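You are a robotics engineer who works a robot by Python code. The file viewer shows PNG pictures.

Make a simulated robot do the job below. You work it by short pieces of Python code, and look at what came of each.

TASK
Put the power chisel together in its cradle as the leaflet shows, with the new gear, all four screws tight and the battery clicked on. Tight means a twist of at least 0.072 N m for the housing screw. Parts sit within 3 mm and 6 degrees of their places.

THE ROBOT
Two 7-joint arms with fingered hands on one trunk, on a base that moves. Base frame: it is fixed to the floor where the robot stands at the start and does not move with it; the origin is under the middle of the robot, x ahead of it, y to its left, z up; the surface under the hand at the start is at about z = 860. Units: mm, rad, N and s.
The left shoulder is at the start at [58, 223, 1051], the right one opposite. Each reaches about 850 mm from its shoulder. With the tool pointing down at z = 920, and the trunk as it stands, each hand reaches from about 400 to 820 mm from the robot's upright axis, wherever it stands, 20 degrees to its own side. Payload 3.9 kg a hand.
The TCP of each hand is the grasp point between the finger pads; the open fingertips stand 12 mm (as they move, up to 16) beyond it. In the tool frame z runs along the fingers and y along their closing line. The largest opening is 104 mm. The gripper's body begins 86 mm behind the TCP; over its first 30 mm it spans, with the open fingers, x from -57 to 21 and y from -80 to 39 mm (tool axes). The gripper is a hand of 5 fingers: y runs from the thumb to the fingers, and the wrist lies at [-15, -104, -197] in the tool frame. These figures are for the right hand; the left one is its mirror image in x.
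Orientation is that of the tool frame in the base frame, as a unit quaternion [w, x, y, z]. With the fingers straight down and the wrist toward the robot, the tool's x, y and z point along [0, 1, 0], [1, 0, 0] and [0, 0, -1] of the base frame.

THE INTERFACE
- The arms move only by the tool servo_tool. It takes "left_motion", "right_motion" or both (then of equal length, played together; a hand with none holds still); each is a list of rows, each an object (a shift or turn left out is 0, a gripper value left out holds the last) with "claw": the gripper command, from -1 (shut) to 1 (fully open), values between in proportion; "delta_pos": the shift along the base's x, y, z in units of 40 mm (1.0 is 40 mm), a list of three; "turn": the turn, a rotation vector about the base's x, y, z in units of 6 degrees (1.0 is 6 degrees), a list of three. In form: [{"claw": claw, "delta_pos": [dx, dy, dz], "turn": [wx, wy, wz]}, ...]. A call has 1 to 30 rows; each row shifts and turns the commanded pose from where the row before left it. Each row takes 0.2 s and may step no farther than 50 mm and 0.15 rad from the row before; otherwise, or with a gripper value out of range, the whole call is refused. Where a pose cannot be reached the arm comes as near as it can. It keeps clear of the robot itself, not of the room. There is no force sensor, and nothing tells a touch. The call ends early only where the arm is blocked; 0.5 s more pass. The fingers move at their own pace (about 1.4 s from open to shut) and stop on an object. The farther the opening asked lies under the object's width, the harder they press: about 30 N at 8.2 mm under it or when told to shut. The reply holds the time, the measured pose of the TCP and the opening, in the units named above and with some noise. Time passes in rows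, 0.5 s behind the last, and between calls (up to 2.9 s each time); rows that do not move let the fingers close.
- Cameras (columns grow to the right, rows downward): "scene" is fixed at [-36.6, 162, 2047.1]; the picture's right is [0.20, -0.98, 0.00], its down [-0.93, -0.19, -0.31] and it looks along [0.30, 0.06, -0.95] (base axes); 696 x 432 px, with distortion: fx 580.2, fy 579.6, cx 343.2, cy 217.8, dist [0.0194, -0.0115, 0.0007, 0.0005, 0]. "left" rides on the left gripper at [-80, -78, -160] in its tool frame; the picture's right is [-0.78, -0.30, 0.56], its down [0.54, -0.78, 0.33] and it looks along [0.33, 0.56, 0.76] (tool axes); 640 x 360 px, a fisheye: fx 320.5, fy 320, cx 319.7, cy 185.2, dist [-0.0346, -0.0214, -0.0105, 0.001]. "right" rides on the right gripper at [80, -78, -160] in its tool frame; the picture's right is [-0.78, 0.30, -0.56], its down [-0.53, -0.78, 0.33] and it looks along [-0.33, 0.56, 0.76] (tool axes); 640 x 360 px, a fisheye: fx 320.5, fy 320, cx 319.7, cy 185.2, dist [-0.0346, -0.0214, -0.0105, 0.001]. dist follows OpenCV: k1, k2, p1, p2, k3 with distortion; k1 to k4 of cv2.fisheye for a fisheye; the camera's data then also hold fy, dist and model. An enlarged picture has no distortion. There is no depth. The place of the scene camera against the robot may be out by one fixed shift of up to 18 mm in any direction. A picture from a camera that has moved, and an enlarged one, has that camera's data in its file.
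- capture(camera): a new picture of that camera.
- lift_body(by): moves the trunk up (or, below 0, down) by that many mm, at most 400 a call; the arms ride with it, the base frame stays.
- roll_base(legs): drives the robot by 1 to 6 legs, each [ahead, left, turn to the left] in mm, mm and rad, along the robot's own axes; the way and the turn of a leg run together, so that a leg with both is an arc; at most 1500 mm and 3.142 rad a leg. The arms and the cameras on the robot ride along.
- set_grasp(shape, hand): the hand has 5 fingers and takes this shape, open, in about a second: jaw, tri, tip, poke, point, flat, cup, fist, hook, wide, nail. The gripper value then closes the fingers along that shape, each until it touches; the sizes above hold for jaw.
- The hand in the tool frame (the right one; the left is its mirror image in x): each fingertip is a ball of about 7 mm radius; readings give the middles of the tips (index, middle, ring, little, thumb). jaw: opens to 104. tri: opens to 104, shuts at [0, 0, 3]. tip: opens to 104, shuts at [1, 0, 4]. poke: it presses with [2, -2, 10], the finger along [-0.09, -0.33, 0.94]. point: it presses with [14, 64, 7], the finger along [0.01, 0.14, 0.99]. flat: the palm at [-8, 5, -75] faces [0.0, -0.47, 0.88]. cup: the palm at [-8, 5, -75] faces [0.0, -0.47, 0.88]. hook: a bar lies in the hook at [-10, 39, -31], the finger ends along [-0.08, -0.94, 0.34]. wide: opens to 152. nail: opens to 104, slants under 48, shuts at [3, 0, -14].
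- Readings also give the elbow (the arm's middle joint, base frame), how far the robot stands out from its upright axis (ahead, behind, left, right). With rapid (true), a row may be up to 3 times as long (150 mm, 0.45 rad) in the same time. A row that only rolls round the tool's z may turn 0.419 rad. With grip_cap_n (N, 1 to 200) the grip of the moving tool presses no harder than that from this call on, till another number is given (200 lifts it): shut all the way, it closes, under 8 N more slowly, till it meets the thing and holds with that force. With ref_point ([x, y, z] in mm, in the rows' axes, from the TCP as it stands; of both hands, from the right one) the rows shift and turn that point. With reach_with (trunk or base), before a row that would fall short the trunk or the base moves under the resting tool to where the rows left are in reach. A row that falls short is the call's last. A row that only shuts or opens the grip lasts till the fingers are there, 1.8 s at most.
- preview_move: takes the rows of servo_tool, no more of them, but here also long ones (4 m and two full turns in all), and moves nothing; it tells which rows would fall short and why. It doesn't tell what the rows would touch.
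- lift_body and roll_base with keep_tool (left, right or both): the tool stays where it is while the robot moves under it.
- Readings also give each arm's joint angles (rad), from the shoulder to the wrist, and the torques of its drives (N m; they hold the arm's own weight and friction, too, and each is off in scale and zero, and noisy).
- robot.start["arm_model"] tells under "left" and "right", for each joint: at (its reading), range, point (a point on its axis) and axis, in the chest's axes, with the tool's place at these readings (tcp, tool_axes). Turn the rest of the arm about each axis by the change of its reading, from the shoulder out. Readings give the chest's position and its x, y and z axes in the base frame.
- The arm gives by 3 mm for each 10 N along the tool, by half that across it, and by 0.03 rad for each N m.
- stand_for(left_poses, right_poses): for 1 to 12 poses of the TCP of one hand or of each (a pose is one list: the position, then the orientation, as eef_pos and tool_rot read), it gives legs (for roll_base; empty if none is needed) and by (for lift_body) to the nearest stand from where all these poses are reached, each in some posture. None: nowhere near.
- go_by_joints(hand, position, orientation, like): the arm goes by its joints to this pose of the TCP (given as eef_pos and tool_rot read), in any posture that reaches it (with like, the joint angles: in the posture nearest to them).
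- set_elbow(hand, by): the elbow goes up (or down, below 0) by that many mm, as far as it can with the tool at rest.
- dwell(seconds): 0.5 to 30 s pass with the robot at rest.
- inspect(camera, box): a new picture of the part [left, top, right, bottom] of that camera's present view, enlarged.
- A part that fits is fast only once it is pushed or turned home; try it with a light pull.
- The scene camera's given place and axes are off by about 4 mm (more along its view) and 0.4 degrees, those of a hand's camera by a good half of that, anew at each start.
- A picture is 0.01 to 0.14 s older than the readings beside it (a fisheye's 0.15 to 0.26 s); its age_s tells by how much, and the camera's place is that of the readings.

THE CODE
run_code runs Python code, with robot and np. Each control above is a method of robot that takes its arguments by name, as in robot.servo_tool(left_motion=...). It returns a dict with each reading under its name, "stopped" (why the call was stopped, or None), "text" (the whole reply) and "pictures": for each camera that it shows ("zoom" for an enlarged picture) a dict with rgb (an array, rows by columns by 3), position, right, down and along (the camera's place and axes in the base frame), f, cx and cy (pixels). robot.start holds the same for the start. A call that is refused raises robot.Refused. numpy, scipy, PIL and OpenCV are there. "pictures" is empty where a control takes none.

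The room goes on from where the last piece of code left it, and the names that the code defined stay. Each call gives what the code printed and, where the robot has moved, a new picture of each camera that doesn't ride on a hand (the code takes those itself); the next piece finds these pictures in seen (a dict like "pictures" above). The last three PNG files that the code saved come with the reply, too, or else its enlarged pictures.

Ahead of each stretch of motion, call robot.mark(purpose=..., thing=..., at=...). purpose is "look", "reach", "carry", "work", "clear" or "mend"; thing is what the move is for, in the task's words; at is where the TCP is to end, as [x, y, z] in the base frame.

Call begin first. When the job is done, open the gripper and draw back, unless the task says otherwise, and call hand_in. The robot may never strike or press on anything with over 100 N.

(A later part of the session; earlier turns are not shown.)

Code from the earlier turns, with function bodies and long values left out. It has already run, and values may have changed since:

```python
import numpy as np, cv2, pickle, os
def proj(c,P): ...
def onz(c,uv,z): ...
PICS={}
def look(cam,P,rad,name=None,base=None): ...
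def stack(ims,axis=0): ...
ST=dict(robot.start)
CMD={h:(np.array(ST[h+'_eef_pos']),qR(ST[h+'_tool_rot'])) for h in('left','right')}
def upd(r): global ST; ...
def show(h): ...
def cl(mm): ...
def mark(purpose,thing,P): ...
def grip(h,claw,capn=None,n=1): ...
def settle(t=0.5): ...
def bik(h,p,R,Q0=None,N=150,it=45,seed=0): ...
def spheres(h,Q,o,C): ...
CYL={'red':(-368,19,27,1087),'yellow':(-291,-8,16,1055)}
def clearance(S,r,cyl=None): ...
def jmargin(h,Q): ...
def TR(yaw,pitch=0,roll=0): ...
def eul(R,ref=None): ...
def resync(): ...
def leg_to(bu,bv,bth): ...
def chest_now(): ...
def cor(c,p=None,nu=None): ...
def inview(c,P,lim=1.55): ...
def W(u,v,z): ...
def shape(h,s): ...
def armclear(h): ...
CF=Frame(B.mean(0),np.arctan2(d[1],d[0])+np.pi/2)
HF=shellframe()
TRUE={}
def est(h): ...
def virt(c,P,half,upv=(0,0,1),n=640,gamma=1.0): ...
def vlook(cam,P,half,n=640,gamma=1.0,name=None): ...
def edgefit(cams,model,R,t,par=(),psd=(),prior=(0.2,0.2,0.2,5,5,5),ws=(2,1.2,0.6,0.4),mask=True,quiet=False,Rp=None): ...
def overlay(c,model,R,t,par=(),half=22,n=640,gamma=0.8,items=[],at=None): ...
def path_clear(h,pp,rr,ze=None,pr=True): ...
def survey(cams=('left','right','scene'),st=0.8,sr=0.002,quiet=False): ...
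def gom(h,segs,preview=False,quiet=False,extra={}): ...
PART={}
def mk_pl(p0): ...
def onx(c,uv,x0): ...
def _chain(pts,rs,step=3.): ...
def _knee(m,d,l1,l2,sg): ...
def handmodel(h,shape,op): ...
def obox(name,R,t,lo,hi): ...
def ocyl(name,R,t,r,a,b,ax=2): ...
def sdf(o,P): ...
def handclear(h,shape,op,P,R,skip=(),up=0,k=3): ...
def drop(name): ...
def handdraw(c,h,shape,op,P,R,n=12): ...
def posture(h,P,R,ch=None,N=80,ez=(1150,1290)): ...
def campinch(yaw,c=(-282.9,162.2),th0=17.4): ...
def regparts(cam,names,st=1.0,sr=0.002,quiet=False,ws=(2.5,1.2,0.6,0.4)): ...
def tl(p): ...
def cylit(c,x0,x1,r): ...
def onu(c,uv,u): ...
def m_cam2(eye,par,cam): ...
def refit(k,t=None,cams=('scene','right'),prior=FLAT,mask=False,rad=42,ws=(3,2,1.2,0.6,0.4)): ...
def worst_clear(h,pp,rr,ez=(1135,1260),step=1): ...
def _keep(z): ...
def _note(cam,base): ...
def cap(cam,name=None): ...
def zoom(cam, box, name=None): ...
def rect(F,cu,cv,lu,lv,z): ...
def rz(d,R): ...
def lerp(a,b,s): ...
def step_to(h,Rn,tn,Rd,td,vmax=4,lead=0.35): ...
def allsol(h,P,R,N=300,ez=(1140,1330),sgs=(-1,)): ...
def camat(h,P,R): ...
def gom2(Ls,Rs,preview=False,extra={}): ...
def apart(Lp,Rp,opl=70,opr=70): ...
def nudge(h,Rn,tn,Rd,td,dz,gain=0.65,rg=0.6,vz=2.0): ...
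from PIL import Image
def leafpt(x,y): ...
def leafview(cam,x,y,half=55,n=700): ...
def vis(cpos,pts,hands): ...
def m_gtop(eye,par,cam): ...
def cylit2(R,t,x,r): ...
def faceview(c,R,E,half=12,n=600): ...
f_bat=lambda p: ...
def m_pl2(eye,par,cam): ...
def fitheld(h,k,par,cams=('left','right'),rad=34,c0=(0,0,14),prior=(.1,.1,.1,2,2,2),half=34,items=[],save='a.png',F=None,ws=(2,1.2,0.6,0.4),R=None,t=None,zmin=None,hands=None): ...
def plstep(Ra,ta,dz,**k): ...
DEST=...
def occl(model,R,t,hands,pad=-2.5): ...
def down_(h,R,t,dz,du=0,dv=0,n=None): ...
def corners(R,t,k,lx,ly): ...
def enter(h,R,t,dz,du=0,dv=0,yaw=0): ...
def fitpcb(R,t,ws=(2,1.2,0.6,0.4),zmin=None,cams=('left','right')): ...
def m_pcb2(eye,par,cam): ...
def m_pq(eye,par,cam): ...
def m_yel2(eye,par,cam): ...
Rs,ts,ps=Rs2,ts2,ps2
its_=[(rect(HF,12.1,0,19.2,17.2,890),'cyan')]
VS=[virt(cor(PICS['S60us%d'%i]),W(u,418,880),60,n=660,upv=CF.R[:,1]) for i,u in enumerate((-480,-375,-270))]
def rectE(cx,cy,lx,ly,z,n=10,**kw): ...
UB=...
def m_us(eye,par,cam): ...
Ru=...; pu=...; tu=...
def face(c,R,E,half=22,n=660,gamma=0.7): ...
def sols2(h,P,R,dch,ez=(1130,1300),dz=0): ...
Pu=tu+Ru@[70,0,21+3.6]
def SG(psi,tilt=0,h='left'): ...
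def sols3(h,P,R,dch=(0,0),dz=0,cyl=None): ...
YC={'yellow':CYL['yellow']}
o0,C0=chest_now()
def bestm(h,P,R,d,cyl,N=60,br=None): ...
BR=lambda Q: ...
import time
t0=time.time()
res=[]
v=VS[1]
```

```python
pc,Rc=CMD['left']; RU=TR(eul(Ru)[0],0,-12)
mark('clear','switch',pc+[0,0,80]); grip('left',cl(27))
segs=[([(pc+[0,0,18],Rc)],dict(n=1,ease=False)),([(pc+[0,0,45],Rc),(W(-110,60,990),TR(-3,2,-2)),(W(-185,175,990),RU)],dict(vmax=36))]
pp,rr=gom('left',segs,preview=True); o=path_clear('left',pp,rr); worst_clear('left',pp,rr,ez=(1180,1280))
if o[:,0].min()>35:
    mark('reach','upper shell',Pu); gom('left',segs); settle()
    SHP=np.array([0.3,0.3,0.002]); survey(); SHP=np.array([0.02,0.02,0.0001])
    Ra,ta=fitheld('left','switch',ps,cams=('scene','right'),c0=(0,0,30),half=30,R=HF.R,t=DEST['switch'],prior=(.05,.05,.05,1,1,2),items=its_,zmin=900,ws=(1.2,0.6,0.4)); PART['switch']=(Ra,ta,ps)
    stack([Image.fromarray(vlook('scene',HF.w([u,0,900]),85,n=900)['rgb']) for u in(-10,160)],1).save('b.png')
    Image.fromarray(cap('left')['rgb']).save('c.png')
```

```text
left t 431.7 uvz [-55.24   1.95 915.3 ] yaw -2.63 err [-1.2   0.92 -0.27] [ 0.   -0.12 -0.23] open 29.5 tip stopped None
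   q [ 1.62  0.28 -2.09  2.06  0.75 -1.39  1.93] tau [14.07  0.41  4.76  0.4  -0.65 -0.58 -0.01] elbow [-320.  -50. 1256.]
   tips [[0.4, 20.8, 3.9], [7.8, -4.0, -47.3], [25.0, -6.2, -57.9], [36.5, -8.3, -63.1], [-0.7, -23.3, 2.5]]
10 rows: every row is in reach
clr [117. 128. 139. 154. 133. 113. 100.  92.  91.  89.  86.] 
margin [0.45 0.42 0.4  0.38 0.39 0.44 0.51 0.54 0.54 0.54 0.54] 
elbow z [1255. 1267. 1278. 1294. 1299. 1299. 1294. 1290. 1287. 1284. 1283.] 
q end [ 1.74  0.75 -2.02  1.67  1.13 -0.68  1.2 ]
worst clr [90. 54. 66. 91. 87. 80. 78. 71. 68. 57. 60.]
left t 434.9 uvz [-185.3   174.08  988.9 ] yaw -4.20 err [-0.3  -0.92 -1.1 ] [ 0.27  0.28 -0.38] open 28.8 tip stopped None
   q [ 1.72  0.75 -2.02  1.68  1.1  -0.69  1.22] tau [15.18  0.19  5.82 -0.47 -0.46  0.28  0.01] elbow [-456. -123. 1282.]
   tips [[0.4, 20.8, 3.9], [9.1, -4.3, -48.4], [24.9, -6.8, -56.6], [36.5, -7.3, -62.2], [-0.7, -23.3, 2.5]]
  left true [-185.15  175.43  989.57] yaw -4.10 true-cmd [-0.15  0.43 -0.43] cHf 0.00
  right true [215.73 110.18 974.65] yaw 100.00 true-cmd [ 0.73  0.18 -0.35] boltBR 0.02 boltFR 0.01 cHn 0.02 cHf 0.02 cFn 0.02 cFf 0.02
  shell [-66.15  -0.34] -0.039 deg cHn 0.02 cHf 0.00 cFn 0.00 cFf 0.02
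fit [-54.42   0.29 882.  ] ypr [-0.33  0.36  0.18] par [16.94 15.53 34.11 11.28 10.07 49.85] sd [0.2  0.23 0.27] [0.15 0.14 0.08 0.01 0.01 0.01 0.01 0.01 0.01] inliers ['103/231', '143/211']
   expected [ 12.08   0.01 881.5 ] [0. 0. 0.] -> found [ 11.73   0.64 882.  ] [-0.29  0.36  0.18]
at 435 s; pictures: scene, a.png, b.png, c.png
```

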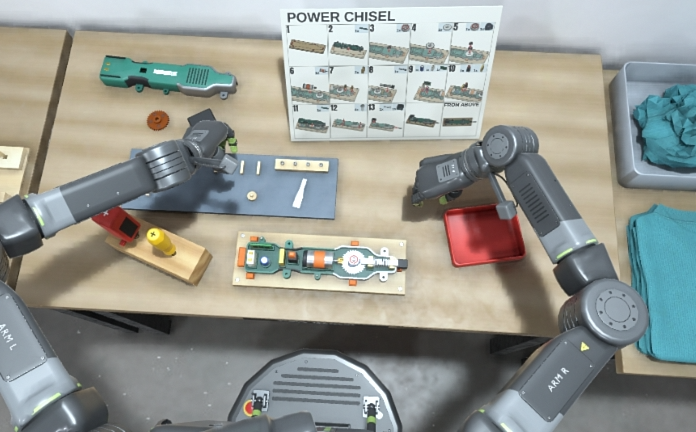

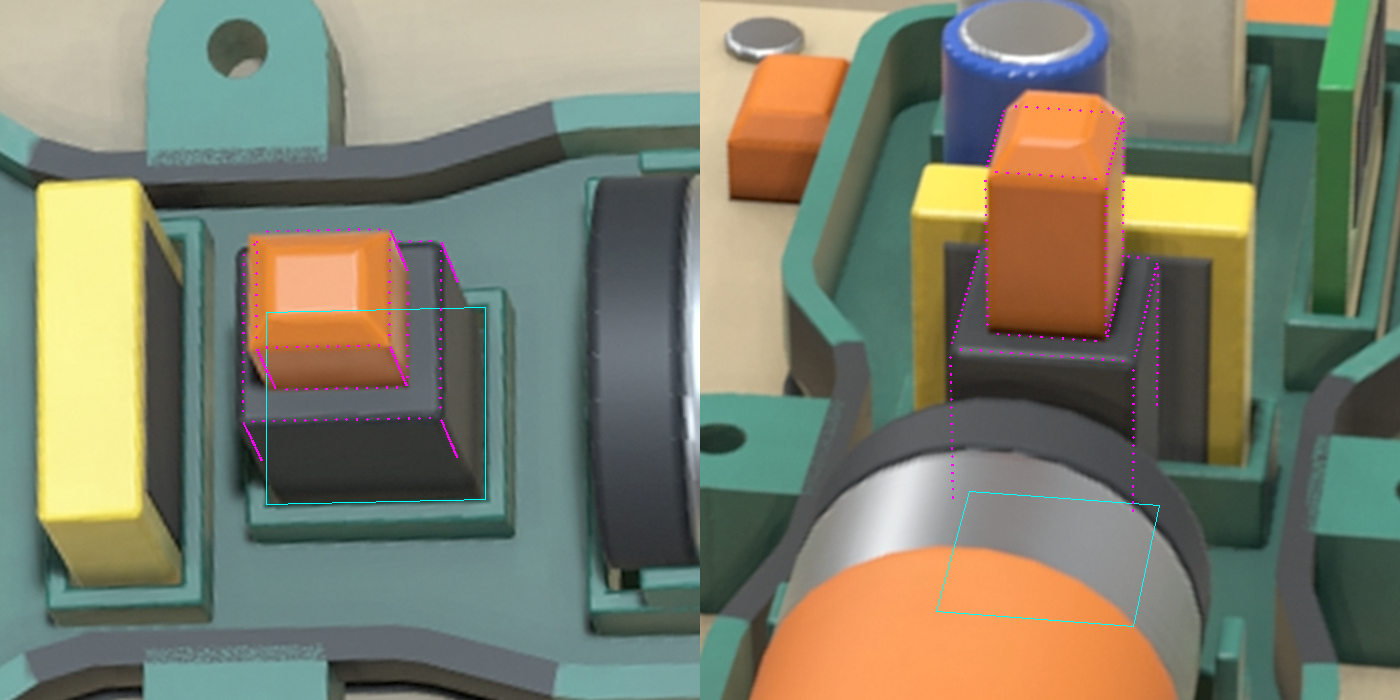

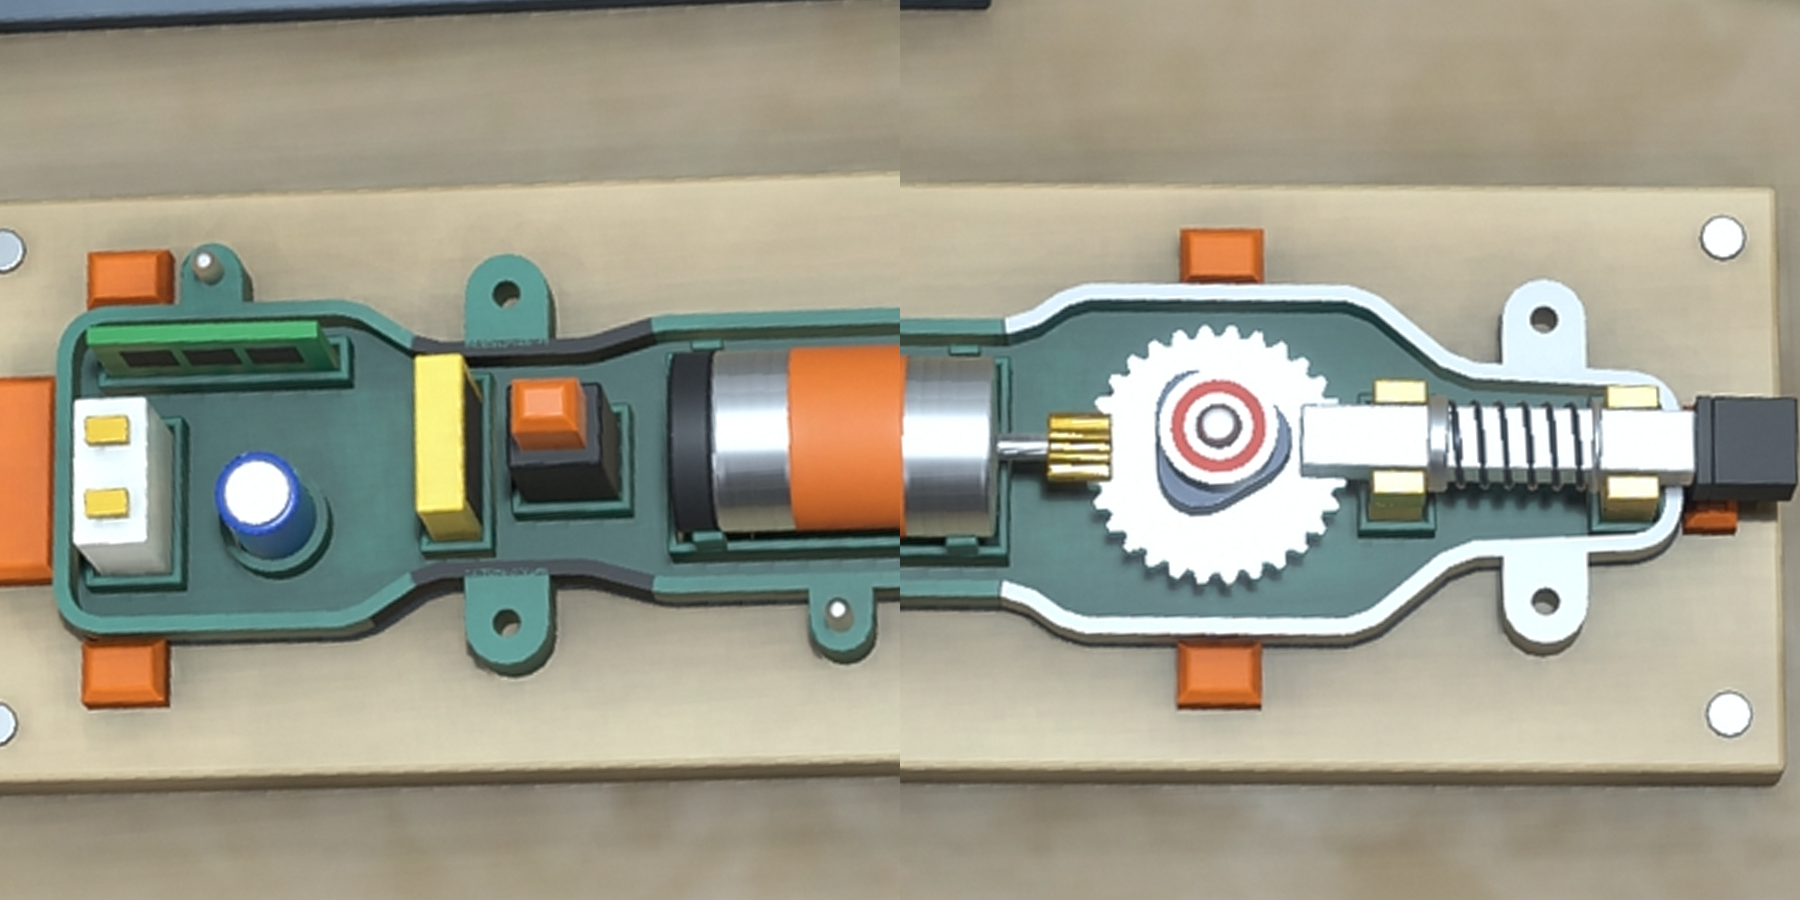

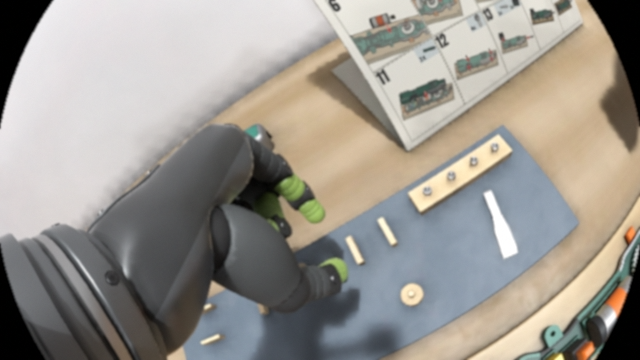

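```python
stack([leafview('right',0.69,0.42,48),leafview('right',0.89,0.42,48)],1).save('a.png')
stack([leafview('left',x,0.15,46,600) for x in(0.11,0.3,0.5)],1).save('b.png')
look('left',W(-83,212,886),26,'L61scr'); look('left',W(-55,150,873),45,'L61bit'); look('right',W(-28,212,886),30,'R61scr'); look('right',W(-55,150,873),45,'R61bit')
stack([Image.fromarray(virt(cor(PICS[n]),P,h_,n=600)['rgb']) for n,P,h_ in(('L61scr',W(-83,212,886),24),('R61scr',W(-28,212,886),26),('L61bit',W(-55,150,873),42))],1).save('c.png')
```

```text
at 435 s; pictures: a.png, b.png, c.png
```

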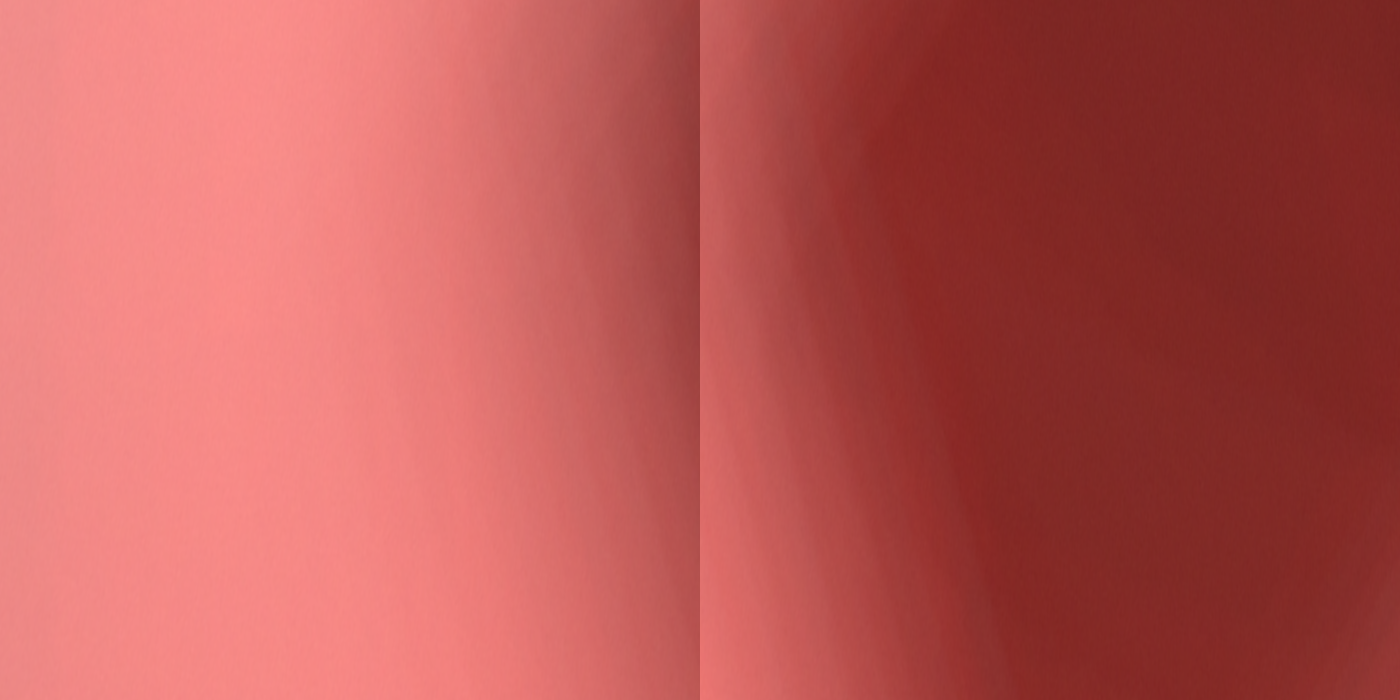

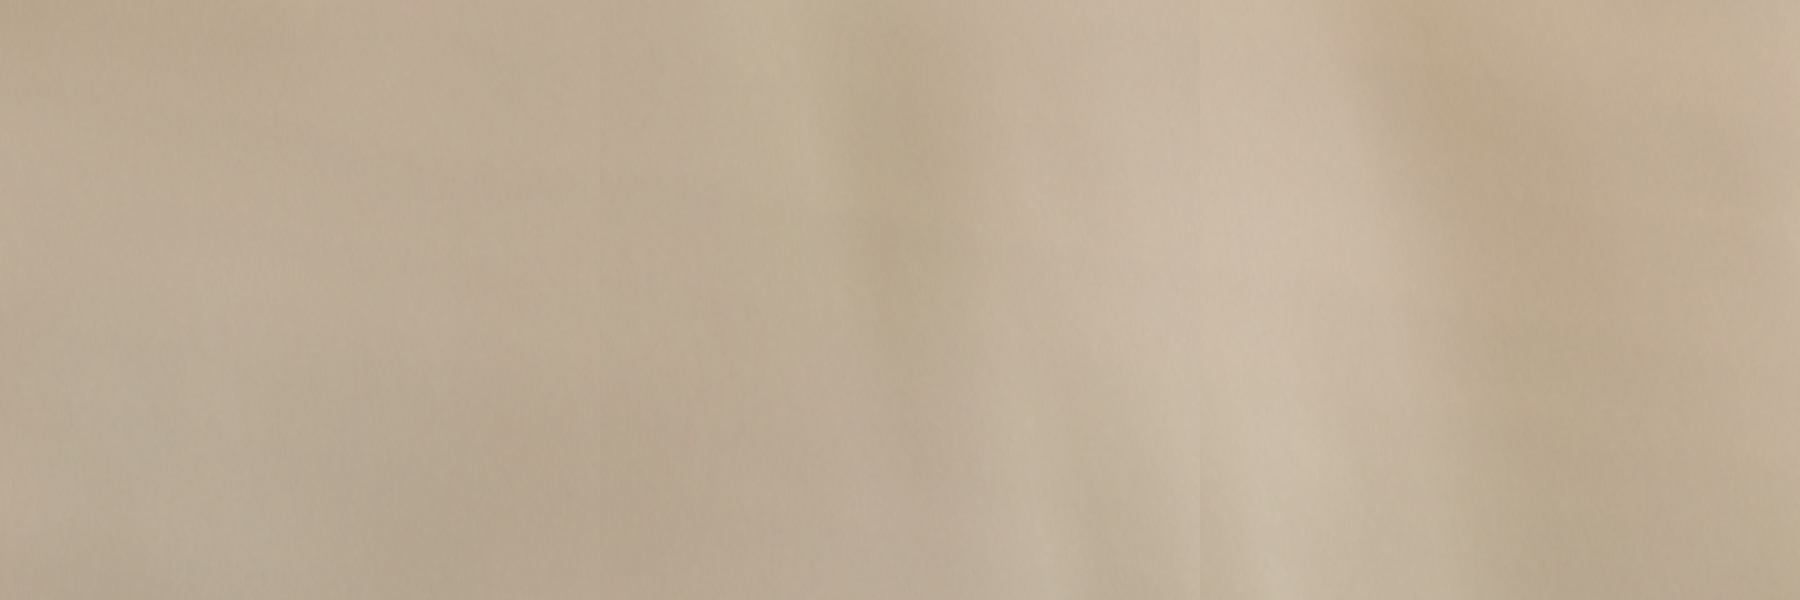

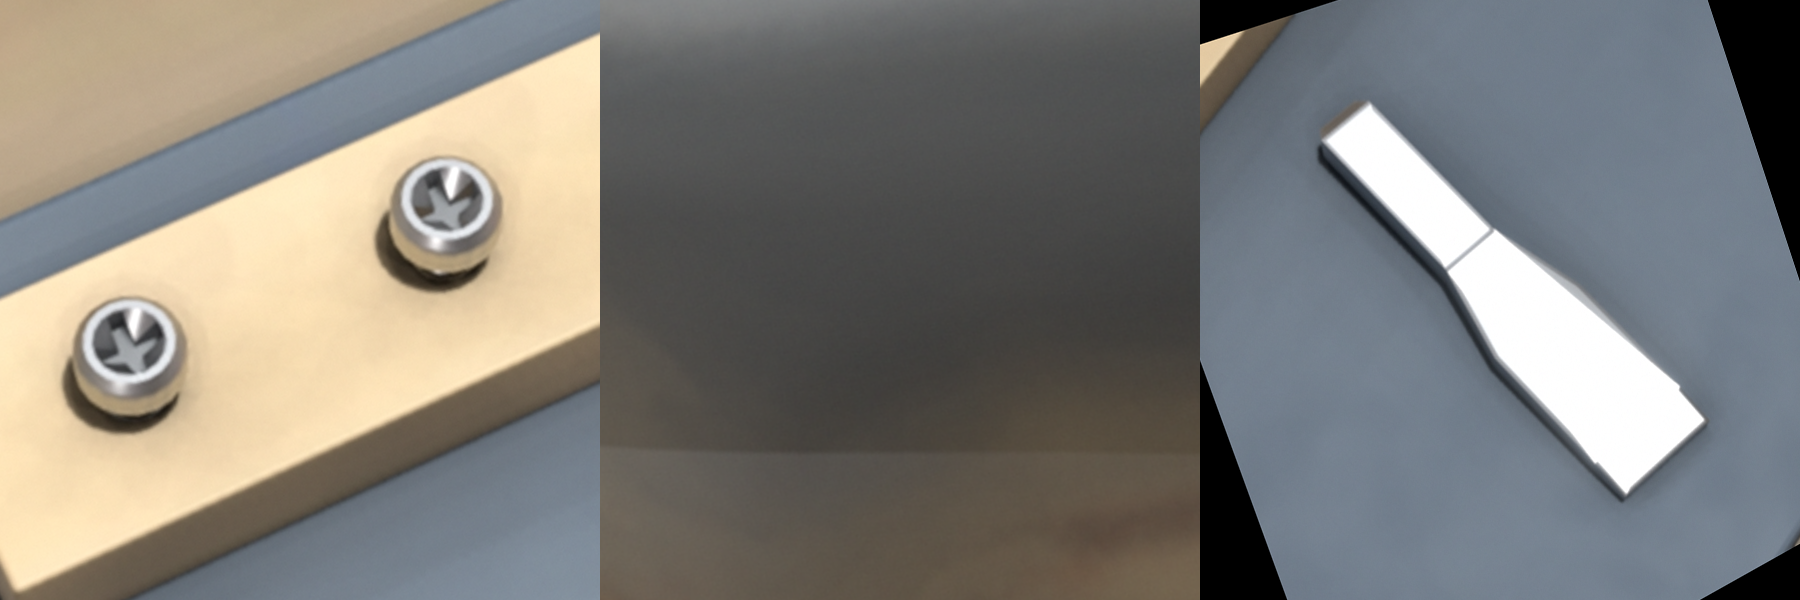

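```python
def leafview(cam,x,y,half=55,n=700):
    A=np.array([-84,273,862.]); e1=np.array([414,34,0.]); e2=np.array([-10,150,261.]); P=CF.w(A+e1*x+e2*y)
    c=cor(look(cam,P,half*1.3)); E1=CF.R@e1/np.linalg.norm(e1); E2=CF.R@e2/np.linalg.norm(e2)
    g=np.linspace(-half,half,n); G=P+g[None,:,None]*E1-g[:,None,None]*E2; uv=proj(c,G).astype(np.float32)
    return Image.fromarray(cv2.remap(c['rgb'],uv[...,0],uv[...,1],cv2.INTER_CUBIC))
stack([leafview('scene',0.69,0.42,46,800),leafview('scene',0.89,0.42,46,800)],1).save('a.png')
stack([leafview('left',x,0.15,46,650) for x in(0.11,0.3,0.5)],1).save('b.png')
stack([leafview('scene',x,0.15,46,650) for x in(0.3,0.5,0.7)],1).save('c.png')
```

```text
at 435 s; pictures: a.png, b.png, c.png
```

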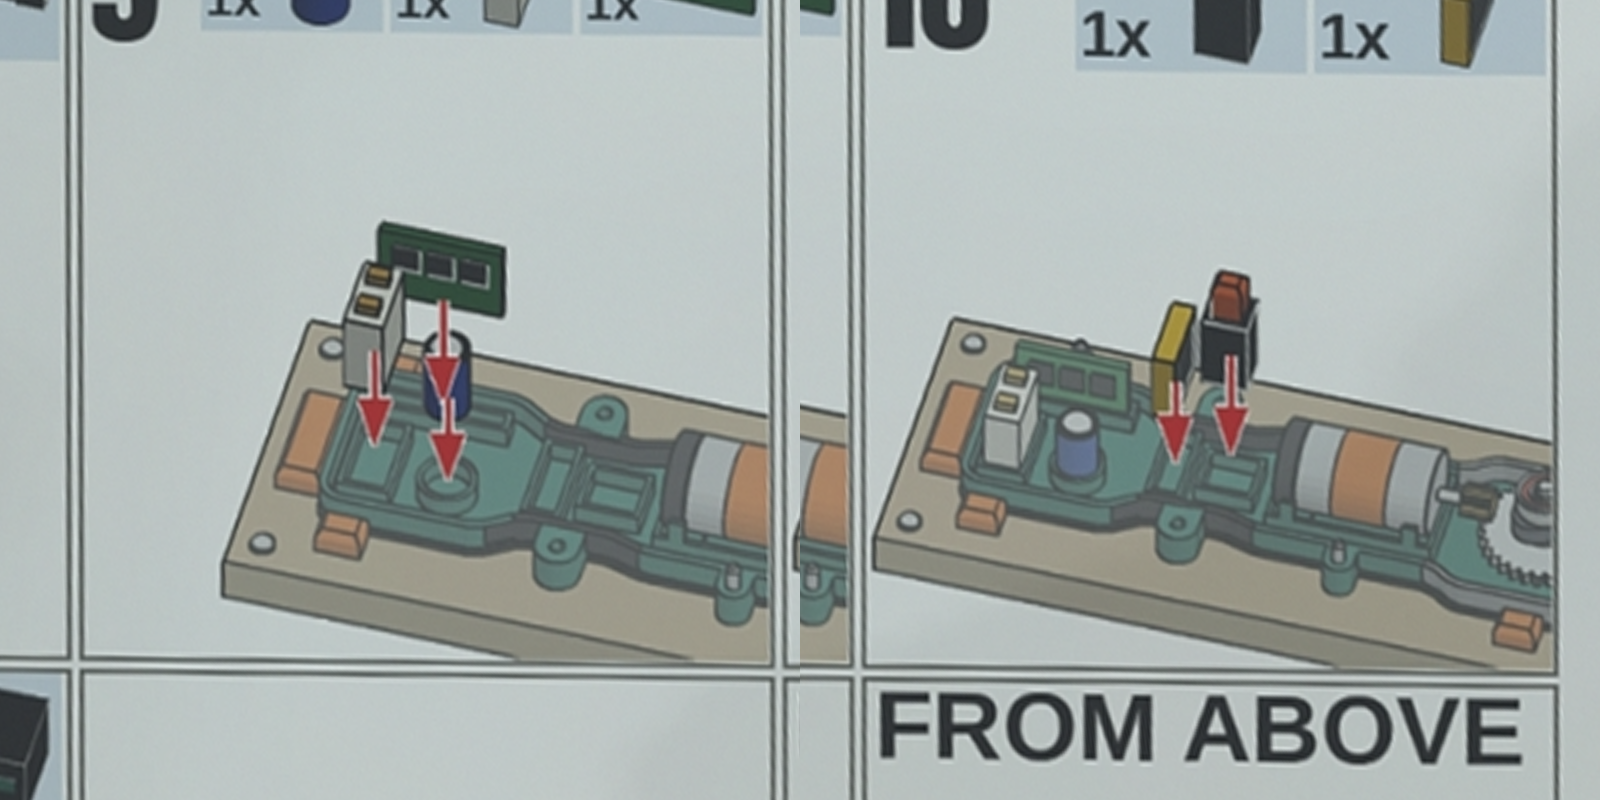

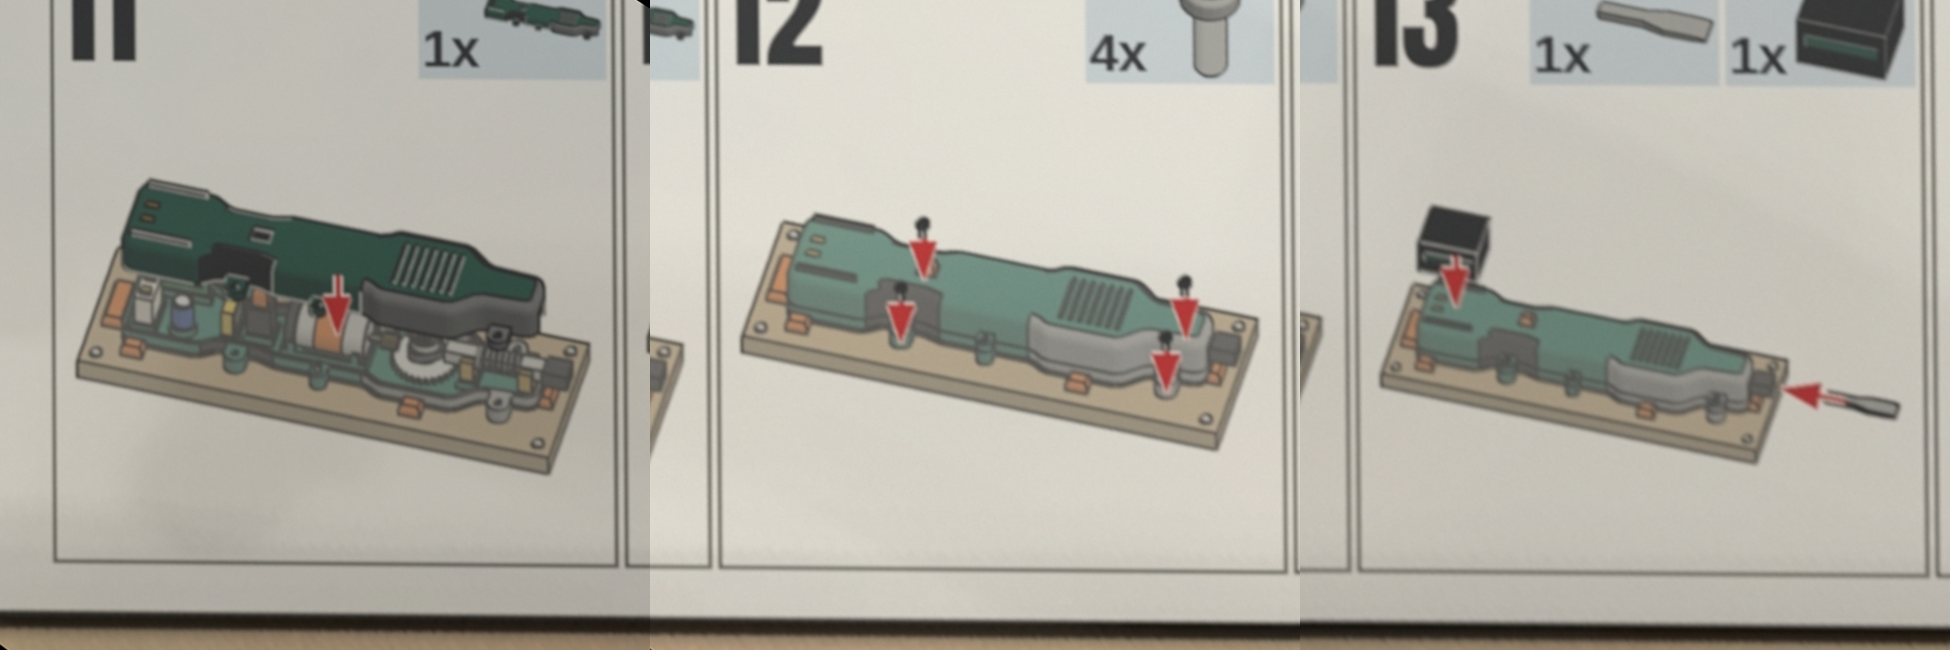

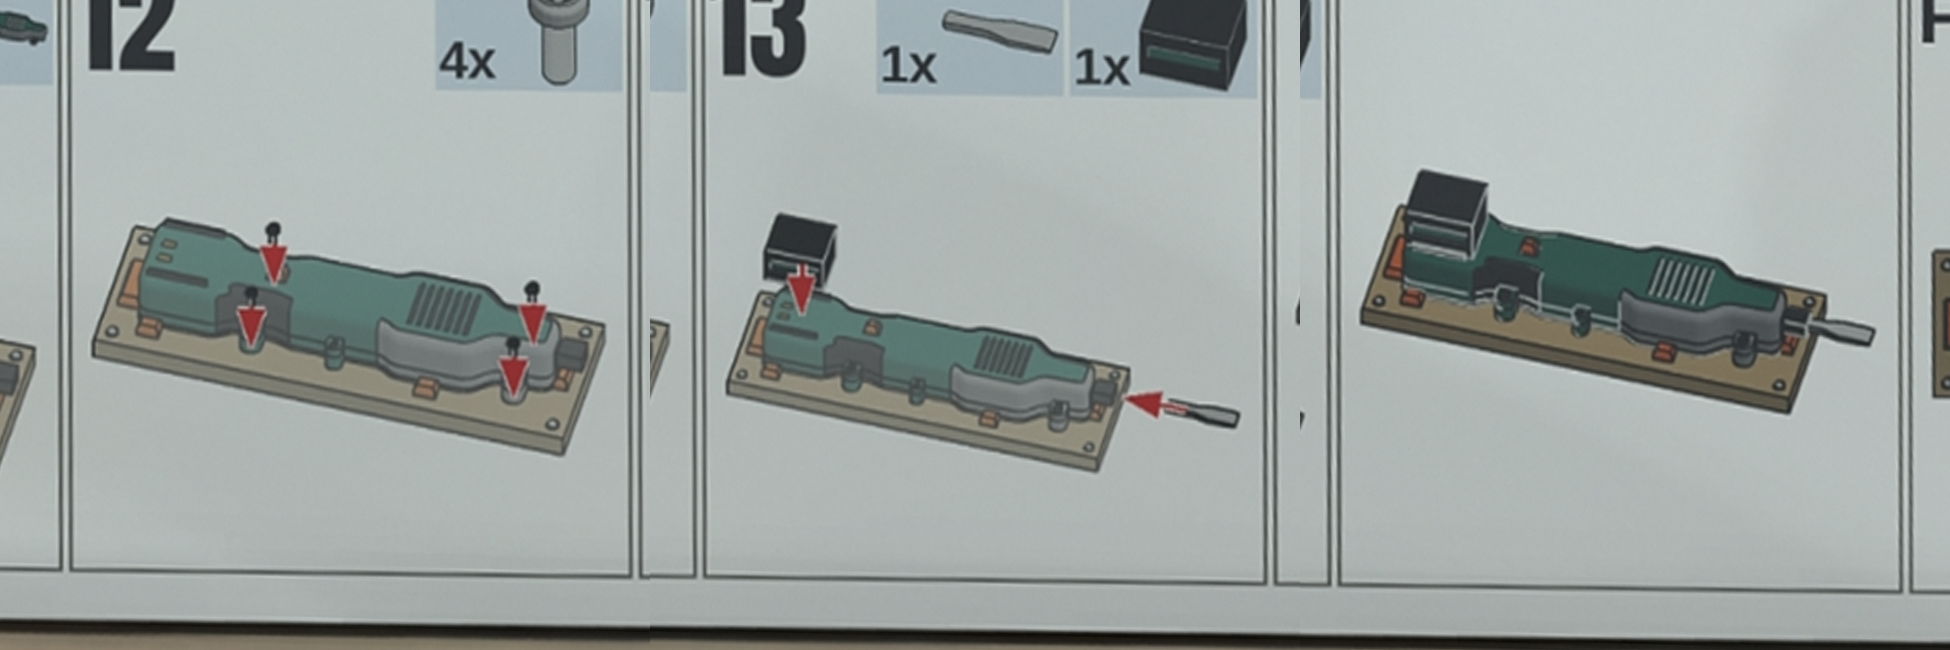

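```python
mark('reach','upper shell',Pu)
shape('left','jaw')
BASE0=list(ST['robot x, y, heading']); leg=leg_to(-111,-260,0.46); print(leg)
r=upd(robot.roll_base(legs=[leg])); print(r['stopped'],CF.l(np.r_[ST['robot x, y, heading'][:2],0]),np.degrees(ST['robot x, y, heading'][2]-CF.ang))
resync(); TRUE.clear(); show('left'); show('right'); print(armclear('left'),armclear('right'))
Image.fromarray(cap('left')['rgb']).save('a.png'); Image.fromarray(cap('right')['rgb']).save('b.png')
```

```text
[125.91029846902838, 89.01539159459189, -4.920287129756007e-06]
None [-109.19 -256.72    0.  ] 0.3456903526603628
left t 438.5 uvz [-271.63  300.88  990.1 ] yaw -4.14 err [ 0.13 -1.65  0.09] [-0.05 -0.04  0.14] open 101.8 jaw stopped None
   q [ 1.72  0.75 -2.02  1.68  1.11 -0.69  1.21] tau [16.01 -0.09  6.26 -0.71 -0.52  0.27 -0.03] elbow [-543.    3. 1284.]
   tips [[-6.4, 58.1, 3.0], [11.3, 58.7, 4.6], [28.2, 59.3, 0.0], [42.8, 57.3, -18.9], [0.0, -59.1, 2.1]]
right t 438.5 uvz [125.62 235.51 975.4 ] yaw 99.92 err [-3.42 -1.03  0.46] [ 0.06  0.11 -0.  ] open 31.9 tip stopped None
   q [ 1.35  0.83 -1.46  1.28  2.08 -1.33 -1.41] tau [15.18  3.19  6.52  0.89  0.7   0.22  0.11] elbow [ 341.  -12. 1204.]
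   tips [[-0.3, 22.8, 3.9], [-8.4, -3.7, -47.5], [-25.9, -7.0, -55.2], [-35.0, -9.0, -62.9], [0.4, -23.5, 3.2]]
123.30563029032189 82.3009556831655
at 439 s; pictures: scene, a.png, b.png
```

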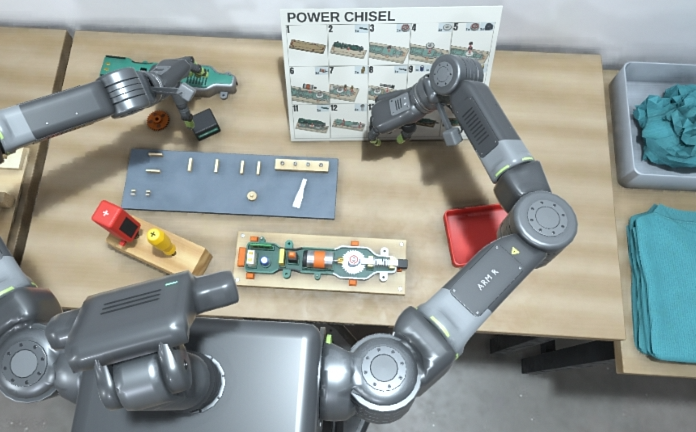

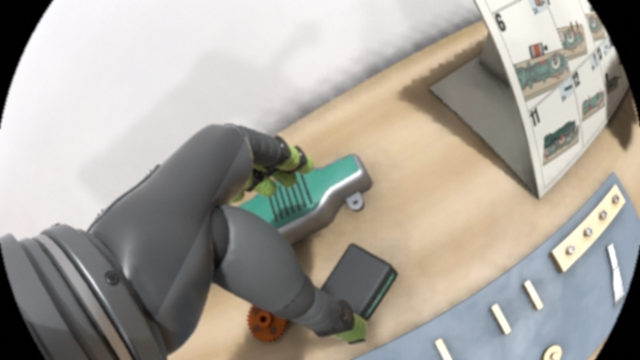

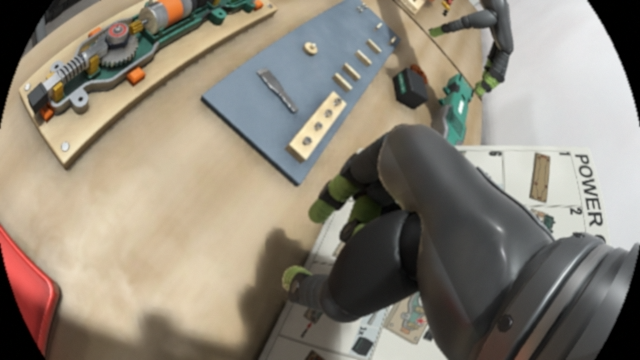

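```python
survey(('right','scene'))
look('right',W(-55,212,886),56,'R62scr'); look('right',W(-28,212,886),26,'R62scr2'); look('right',W(-83,212,886),26,'R62scr1'); look('right',W(-55,150,873),45,'R62bit'); look('right',W(-279,298,880),45,'R62bat')
stack([Image.fromarray(virt(cor(PICS[n]),P,h_,n=600)['rgb']) for n,P,h_ in(('R62scr2',W(-28,212,886),24),('R62bit',W(-55,150,873),42),('R62bat',W(-279,298,880),44))],1).save('b.png')
PU=tu+Ru@[73,0,19]-RU@[0,0,3]
print(handclear('left','jaw',76,PU,RU,up=40,k=4))
segs=[([(PU+[0,0,70]+CF.R@[18,-18,0],RU),(PU+[0,0,42],RU)],dict(vmax=32,claw=(cl(76),0,0.8)))]
pp,rr=gom('left',segs,preview=True); o=path_clear('left',np.r_[pp,[PU]],np.r_[rr,[RU]])
if np.nanmin(o[:,0])>35:
    gom('left',segs); settle(); print(armclear('left')); regparts('left',['us','bat'])
    pe,Re=est('left'); print([Ru.T@(pe+Re@np.array(t)-tu) for t in ST['left_fingertips']])
    c=cor(look('left',tu+Ru@[110,0,20],110)); overlay(c,m_us,Ru,tu,pu,half=110,n=1000,at=tu+Ru@[110,0,20]).save('a.png')
```

```text
right true [127.18 238.31 974.22] yaw 99.94 true-cmd [-1.86  1.77 -0.72] boltBR 0.06 cHn 0.06 cHf 0.07 cFn 0.07 cFf 0.04
  shell [-66.14  -0.35] -0.040 deg cHn 0.03 cHf 0.01 cFn 0.01 cFf 0.02
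[(4.2, 'us.d', 'thumb'), (11.5, 'us.2', 'thumb'), (16.8, 'us.3', 'index'), (16.9, 'us.1', 'little')]
7 rows: every row is in reach
clr [124. 130. 140. 147. 147. 130. 111. 101.  70.] 
margin [0.55 0.54 0.54 0.54 0.57 0.62 0.67 0.7  0.74] 
elbow z [1284. 1284. 1280. 1272. 1259. 1240. 1223. 1214. 1186.] 
q end [ 1.35  0.54 -1.83  0.78  1.83 -0.5   0.15]
left t 441.1 uvz [-373.71  414.97  922.5 ] yaw -3.88 err [-1.44 -1.   -1.18] [ 0.2  -0.04 -0.06] open 74.1 jaw stopped None
   q [ 1.43  0.6  -1.82  0.9   1.73 -0.56  0.27] tau [18.36  1.65  4.75 -0.97  0.09  0.57 -0.11] elbow [-500.   30. 1212.]
   tips [[-5.6, 44.9, 4.4], [10.2, 44.3, 4.0], [27.2, 46.4, 0.0], [42.9, 47.4, -14.3], [-0.4, -45.2, 2.2]]
100.62066105340023
  left true [-372.75  416.99  923.24] yaw -3.81 true-cmd [-0.48  1.02 -0.44] us 234/277 bat 149/404
[array([78.23, 45.88, 60.48]), array([62.7 , 45.29, 57.57]), array([45.24, 47.39, 57.94]), array([26.9 , 48.36, 68.64]), array([ 72.7 , -44.22,  61.3 ])]
at 442 s; pictures: scene, b.png, a.png
```

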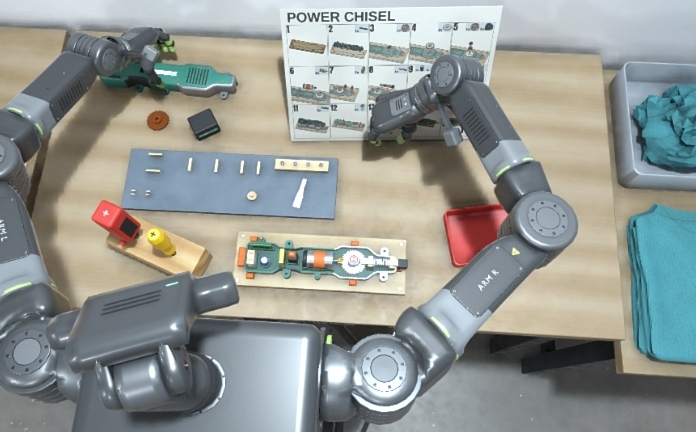

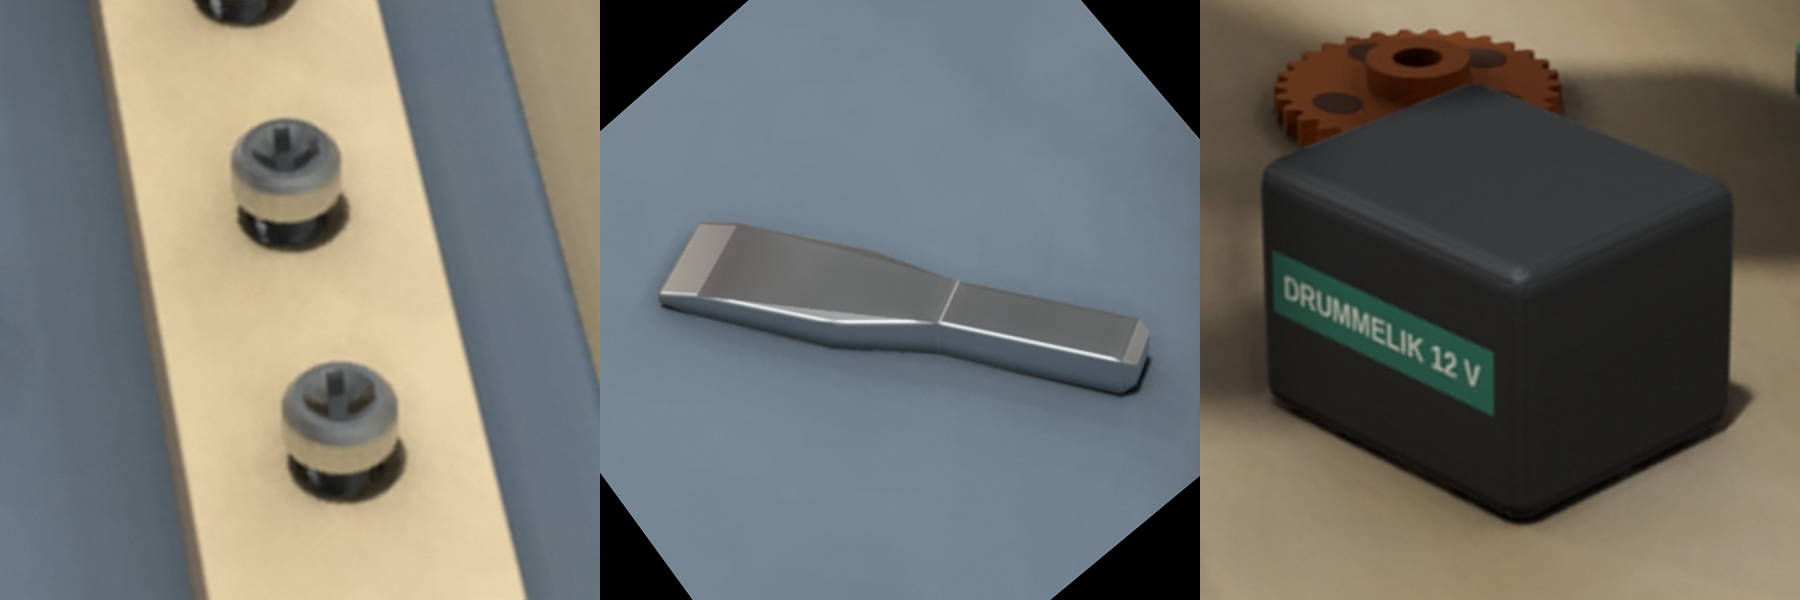

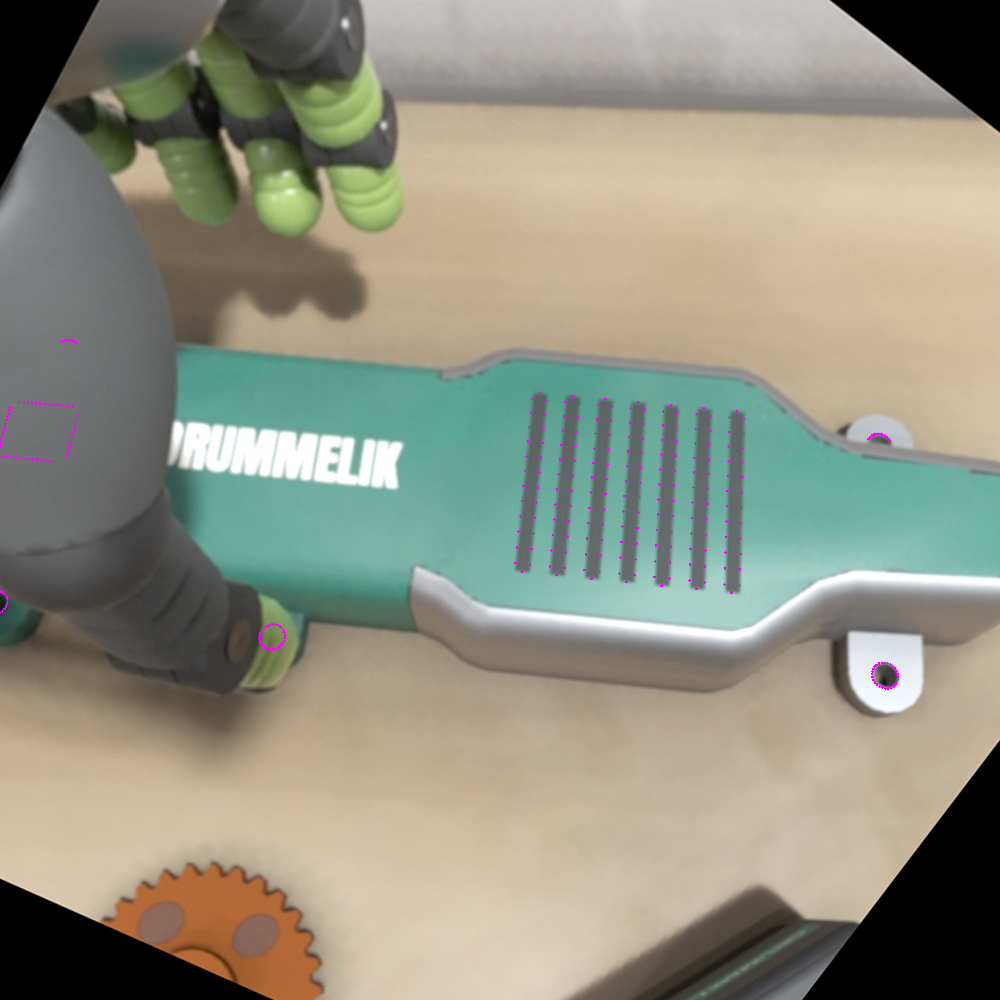

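```python
pc,Rc=CMD['left']; P1=pc+Ru@[1.0,-0.5,-41.3]
gom('left',[([(P1+[0,0,20],Rc),(P1,Rc)],dict(vmax=14,claw=(cl(68),0.2,1)))],quiet=True); settle()
regparts('left',['us','bat']); pe,Re=est('left'); T_=[Ru.T@(pe+Re@np.array(t)-tu) for t in ST['left_fingertips']]; print(T_)
if abs(T_[4][2]-19.8)<2 and abs(T_[4][1]+T_[1][1])<4:
    grip('left',cl(46),40); settle(); regparts('left',['bat'])
    def fitus(R,t,cams=('left','right','scene'),prior=(.03,.03,.03,2,2,2),ws=(2,1.2,0.6,0.4),F=None,quiet=False,save=True):
        F=F or HF; m=occl(m_us,R,t,['left'],pad=1); cs=[]
        for cam in cams:
            for x,half in ({'left':((140,45),(200,40),(0,45)),'right':((140,45),(200,40),(0,50)),'scene':((-40,62),(55,50),(165,62))}[cam]):
                P=t+R@[x,0,22]
                if inview(cor(cap(cam)),P,1.7): cs.append(cor(look(cam,P,half)))
        Ra,ta,_=edgefit(cs,m,R,t,pu,psd=[.005]*10,prior=prior,ws=ws,mask=True,quiet=quiet)
        print('   expected',F.l(t),eul(R,F.R),'-> found',F.l(ta),eul(Ra,F.R)); FITC[:]=cs; FITM[:]=[m]; return Ra,ta
    FITC=[];FITM=[]
    Ra,ta=fitus(Ru,tu,F=CF)
    c=cor(look('left',tu+Ru@[110,0,20],110)); overlay(c,m_us,Ra,ta,pu,half=110,n=1000,at=tu+Ru@[110,0,20]).save('a.png')
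    pe,Re=est('left'); print([Ra.T@(pe+Re@np.array(t)-ta) for t in ST['left_fingertips']])
```

```text
left true [-371.48  416.02  881.97] yaw -3.82 true-cmd [-0.19  0.62 -0.41] us 237/281 bat 143/396
[array([80.19, 40.81, 20.03]), array([63.2 , 41.12, 15.34]), array([47.68, 42.81, 16.61]), array([28.24, 43.09, 26.13]), array([ 73.72, -41.79,  19.09])]
left t 445.2 uvz [-372.83  414.74  880.6 ] yaw -3.87 err [-1.55 -0.66 -1.78] [ 0.27 -0.13 -0.05] open 45.1 jaw stopped None
   q [ 1.35  0.55 -1.82  0.81  1.79 -0.5   0.18] tau [18.59  1.84  4.12 -1.05  0.09  0.47 -0.03] elbow [-488.   32. 1189.]
   tips [[-5.7, 31.9, 3.8], [11.1, 33.1, 4.4], [27.7, 31.1, -0.2], [43.0, 30.9, -12.0], [-0.7, -31.5, 3.1]]
  left true [-371.15  416.85  883.09] yaw -3.97 true-cmd [0.14 1.46 0.71] bat 174/401
fit [-443.99  417.21  859.22] ypr [-2.85 -0.55 -3.26] par [  8.46  33.38  11.88  14.8   12.8  116.67   7.01  40.12 -71.64   2.79] sd [0.09 0.02 0.03] [0.03 0.07 0.05 0.   0.   0.   0.   0.   0.   0.   0.   0.   0.  ] inliers ['155/177', '19/31', '8/22', '69/247', '39/202', '79/244', '37/74', '68/157', '80/231']
   expected [-444.48  420.79  859.72] [-3.82 -0.02 -0.01] -> found [-443.99  417.21  859.22] [-2.85 -0.55 -3.26]
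[array([80.69, 32.78, 22.93]), array([63.67, 33.15, 18.83]), array([46.44, 33.83, 19.82]), array([29.68, 32.46, 28.15]), array([ 73.43, -31.54,  18.47])]
at 446 s; pictures: scene, a.png
```

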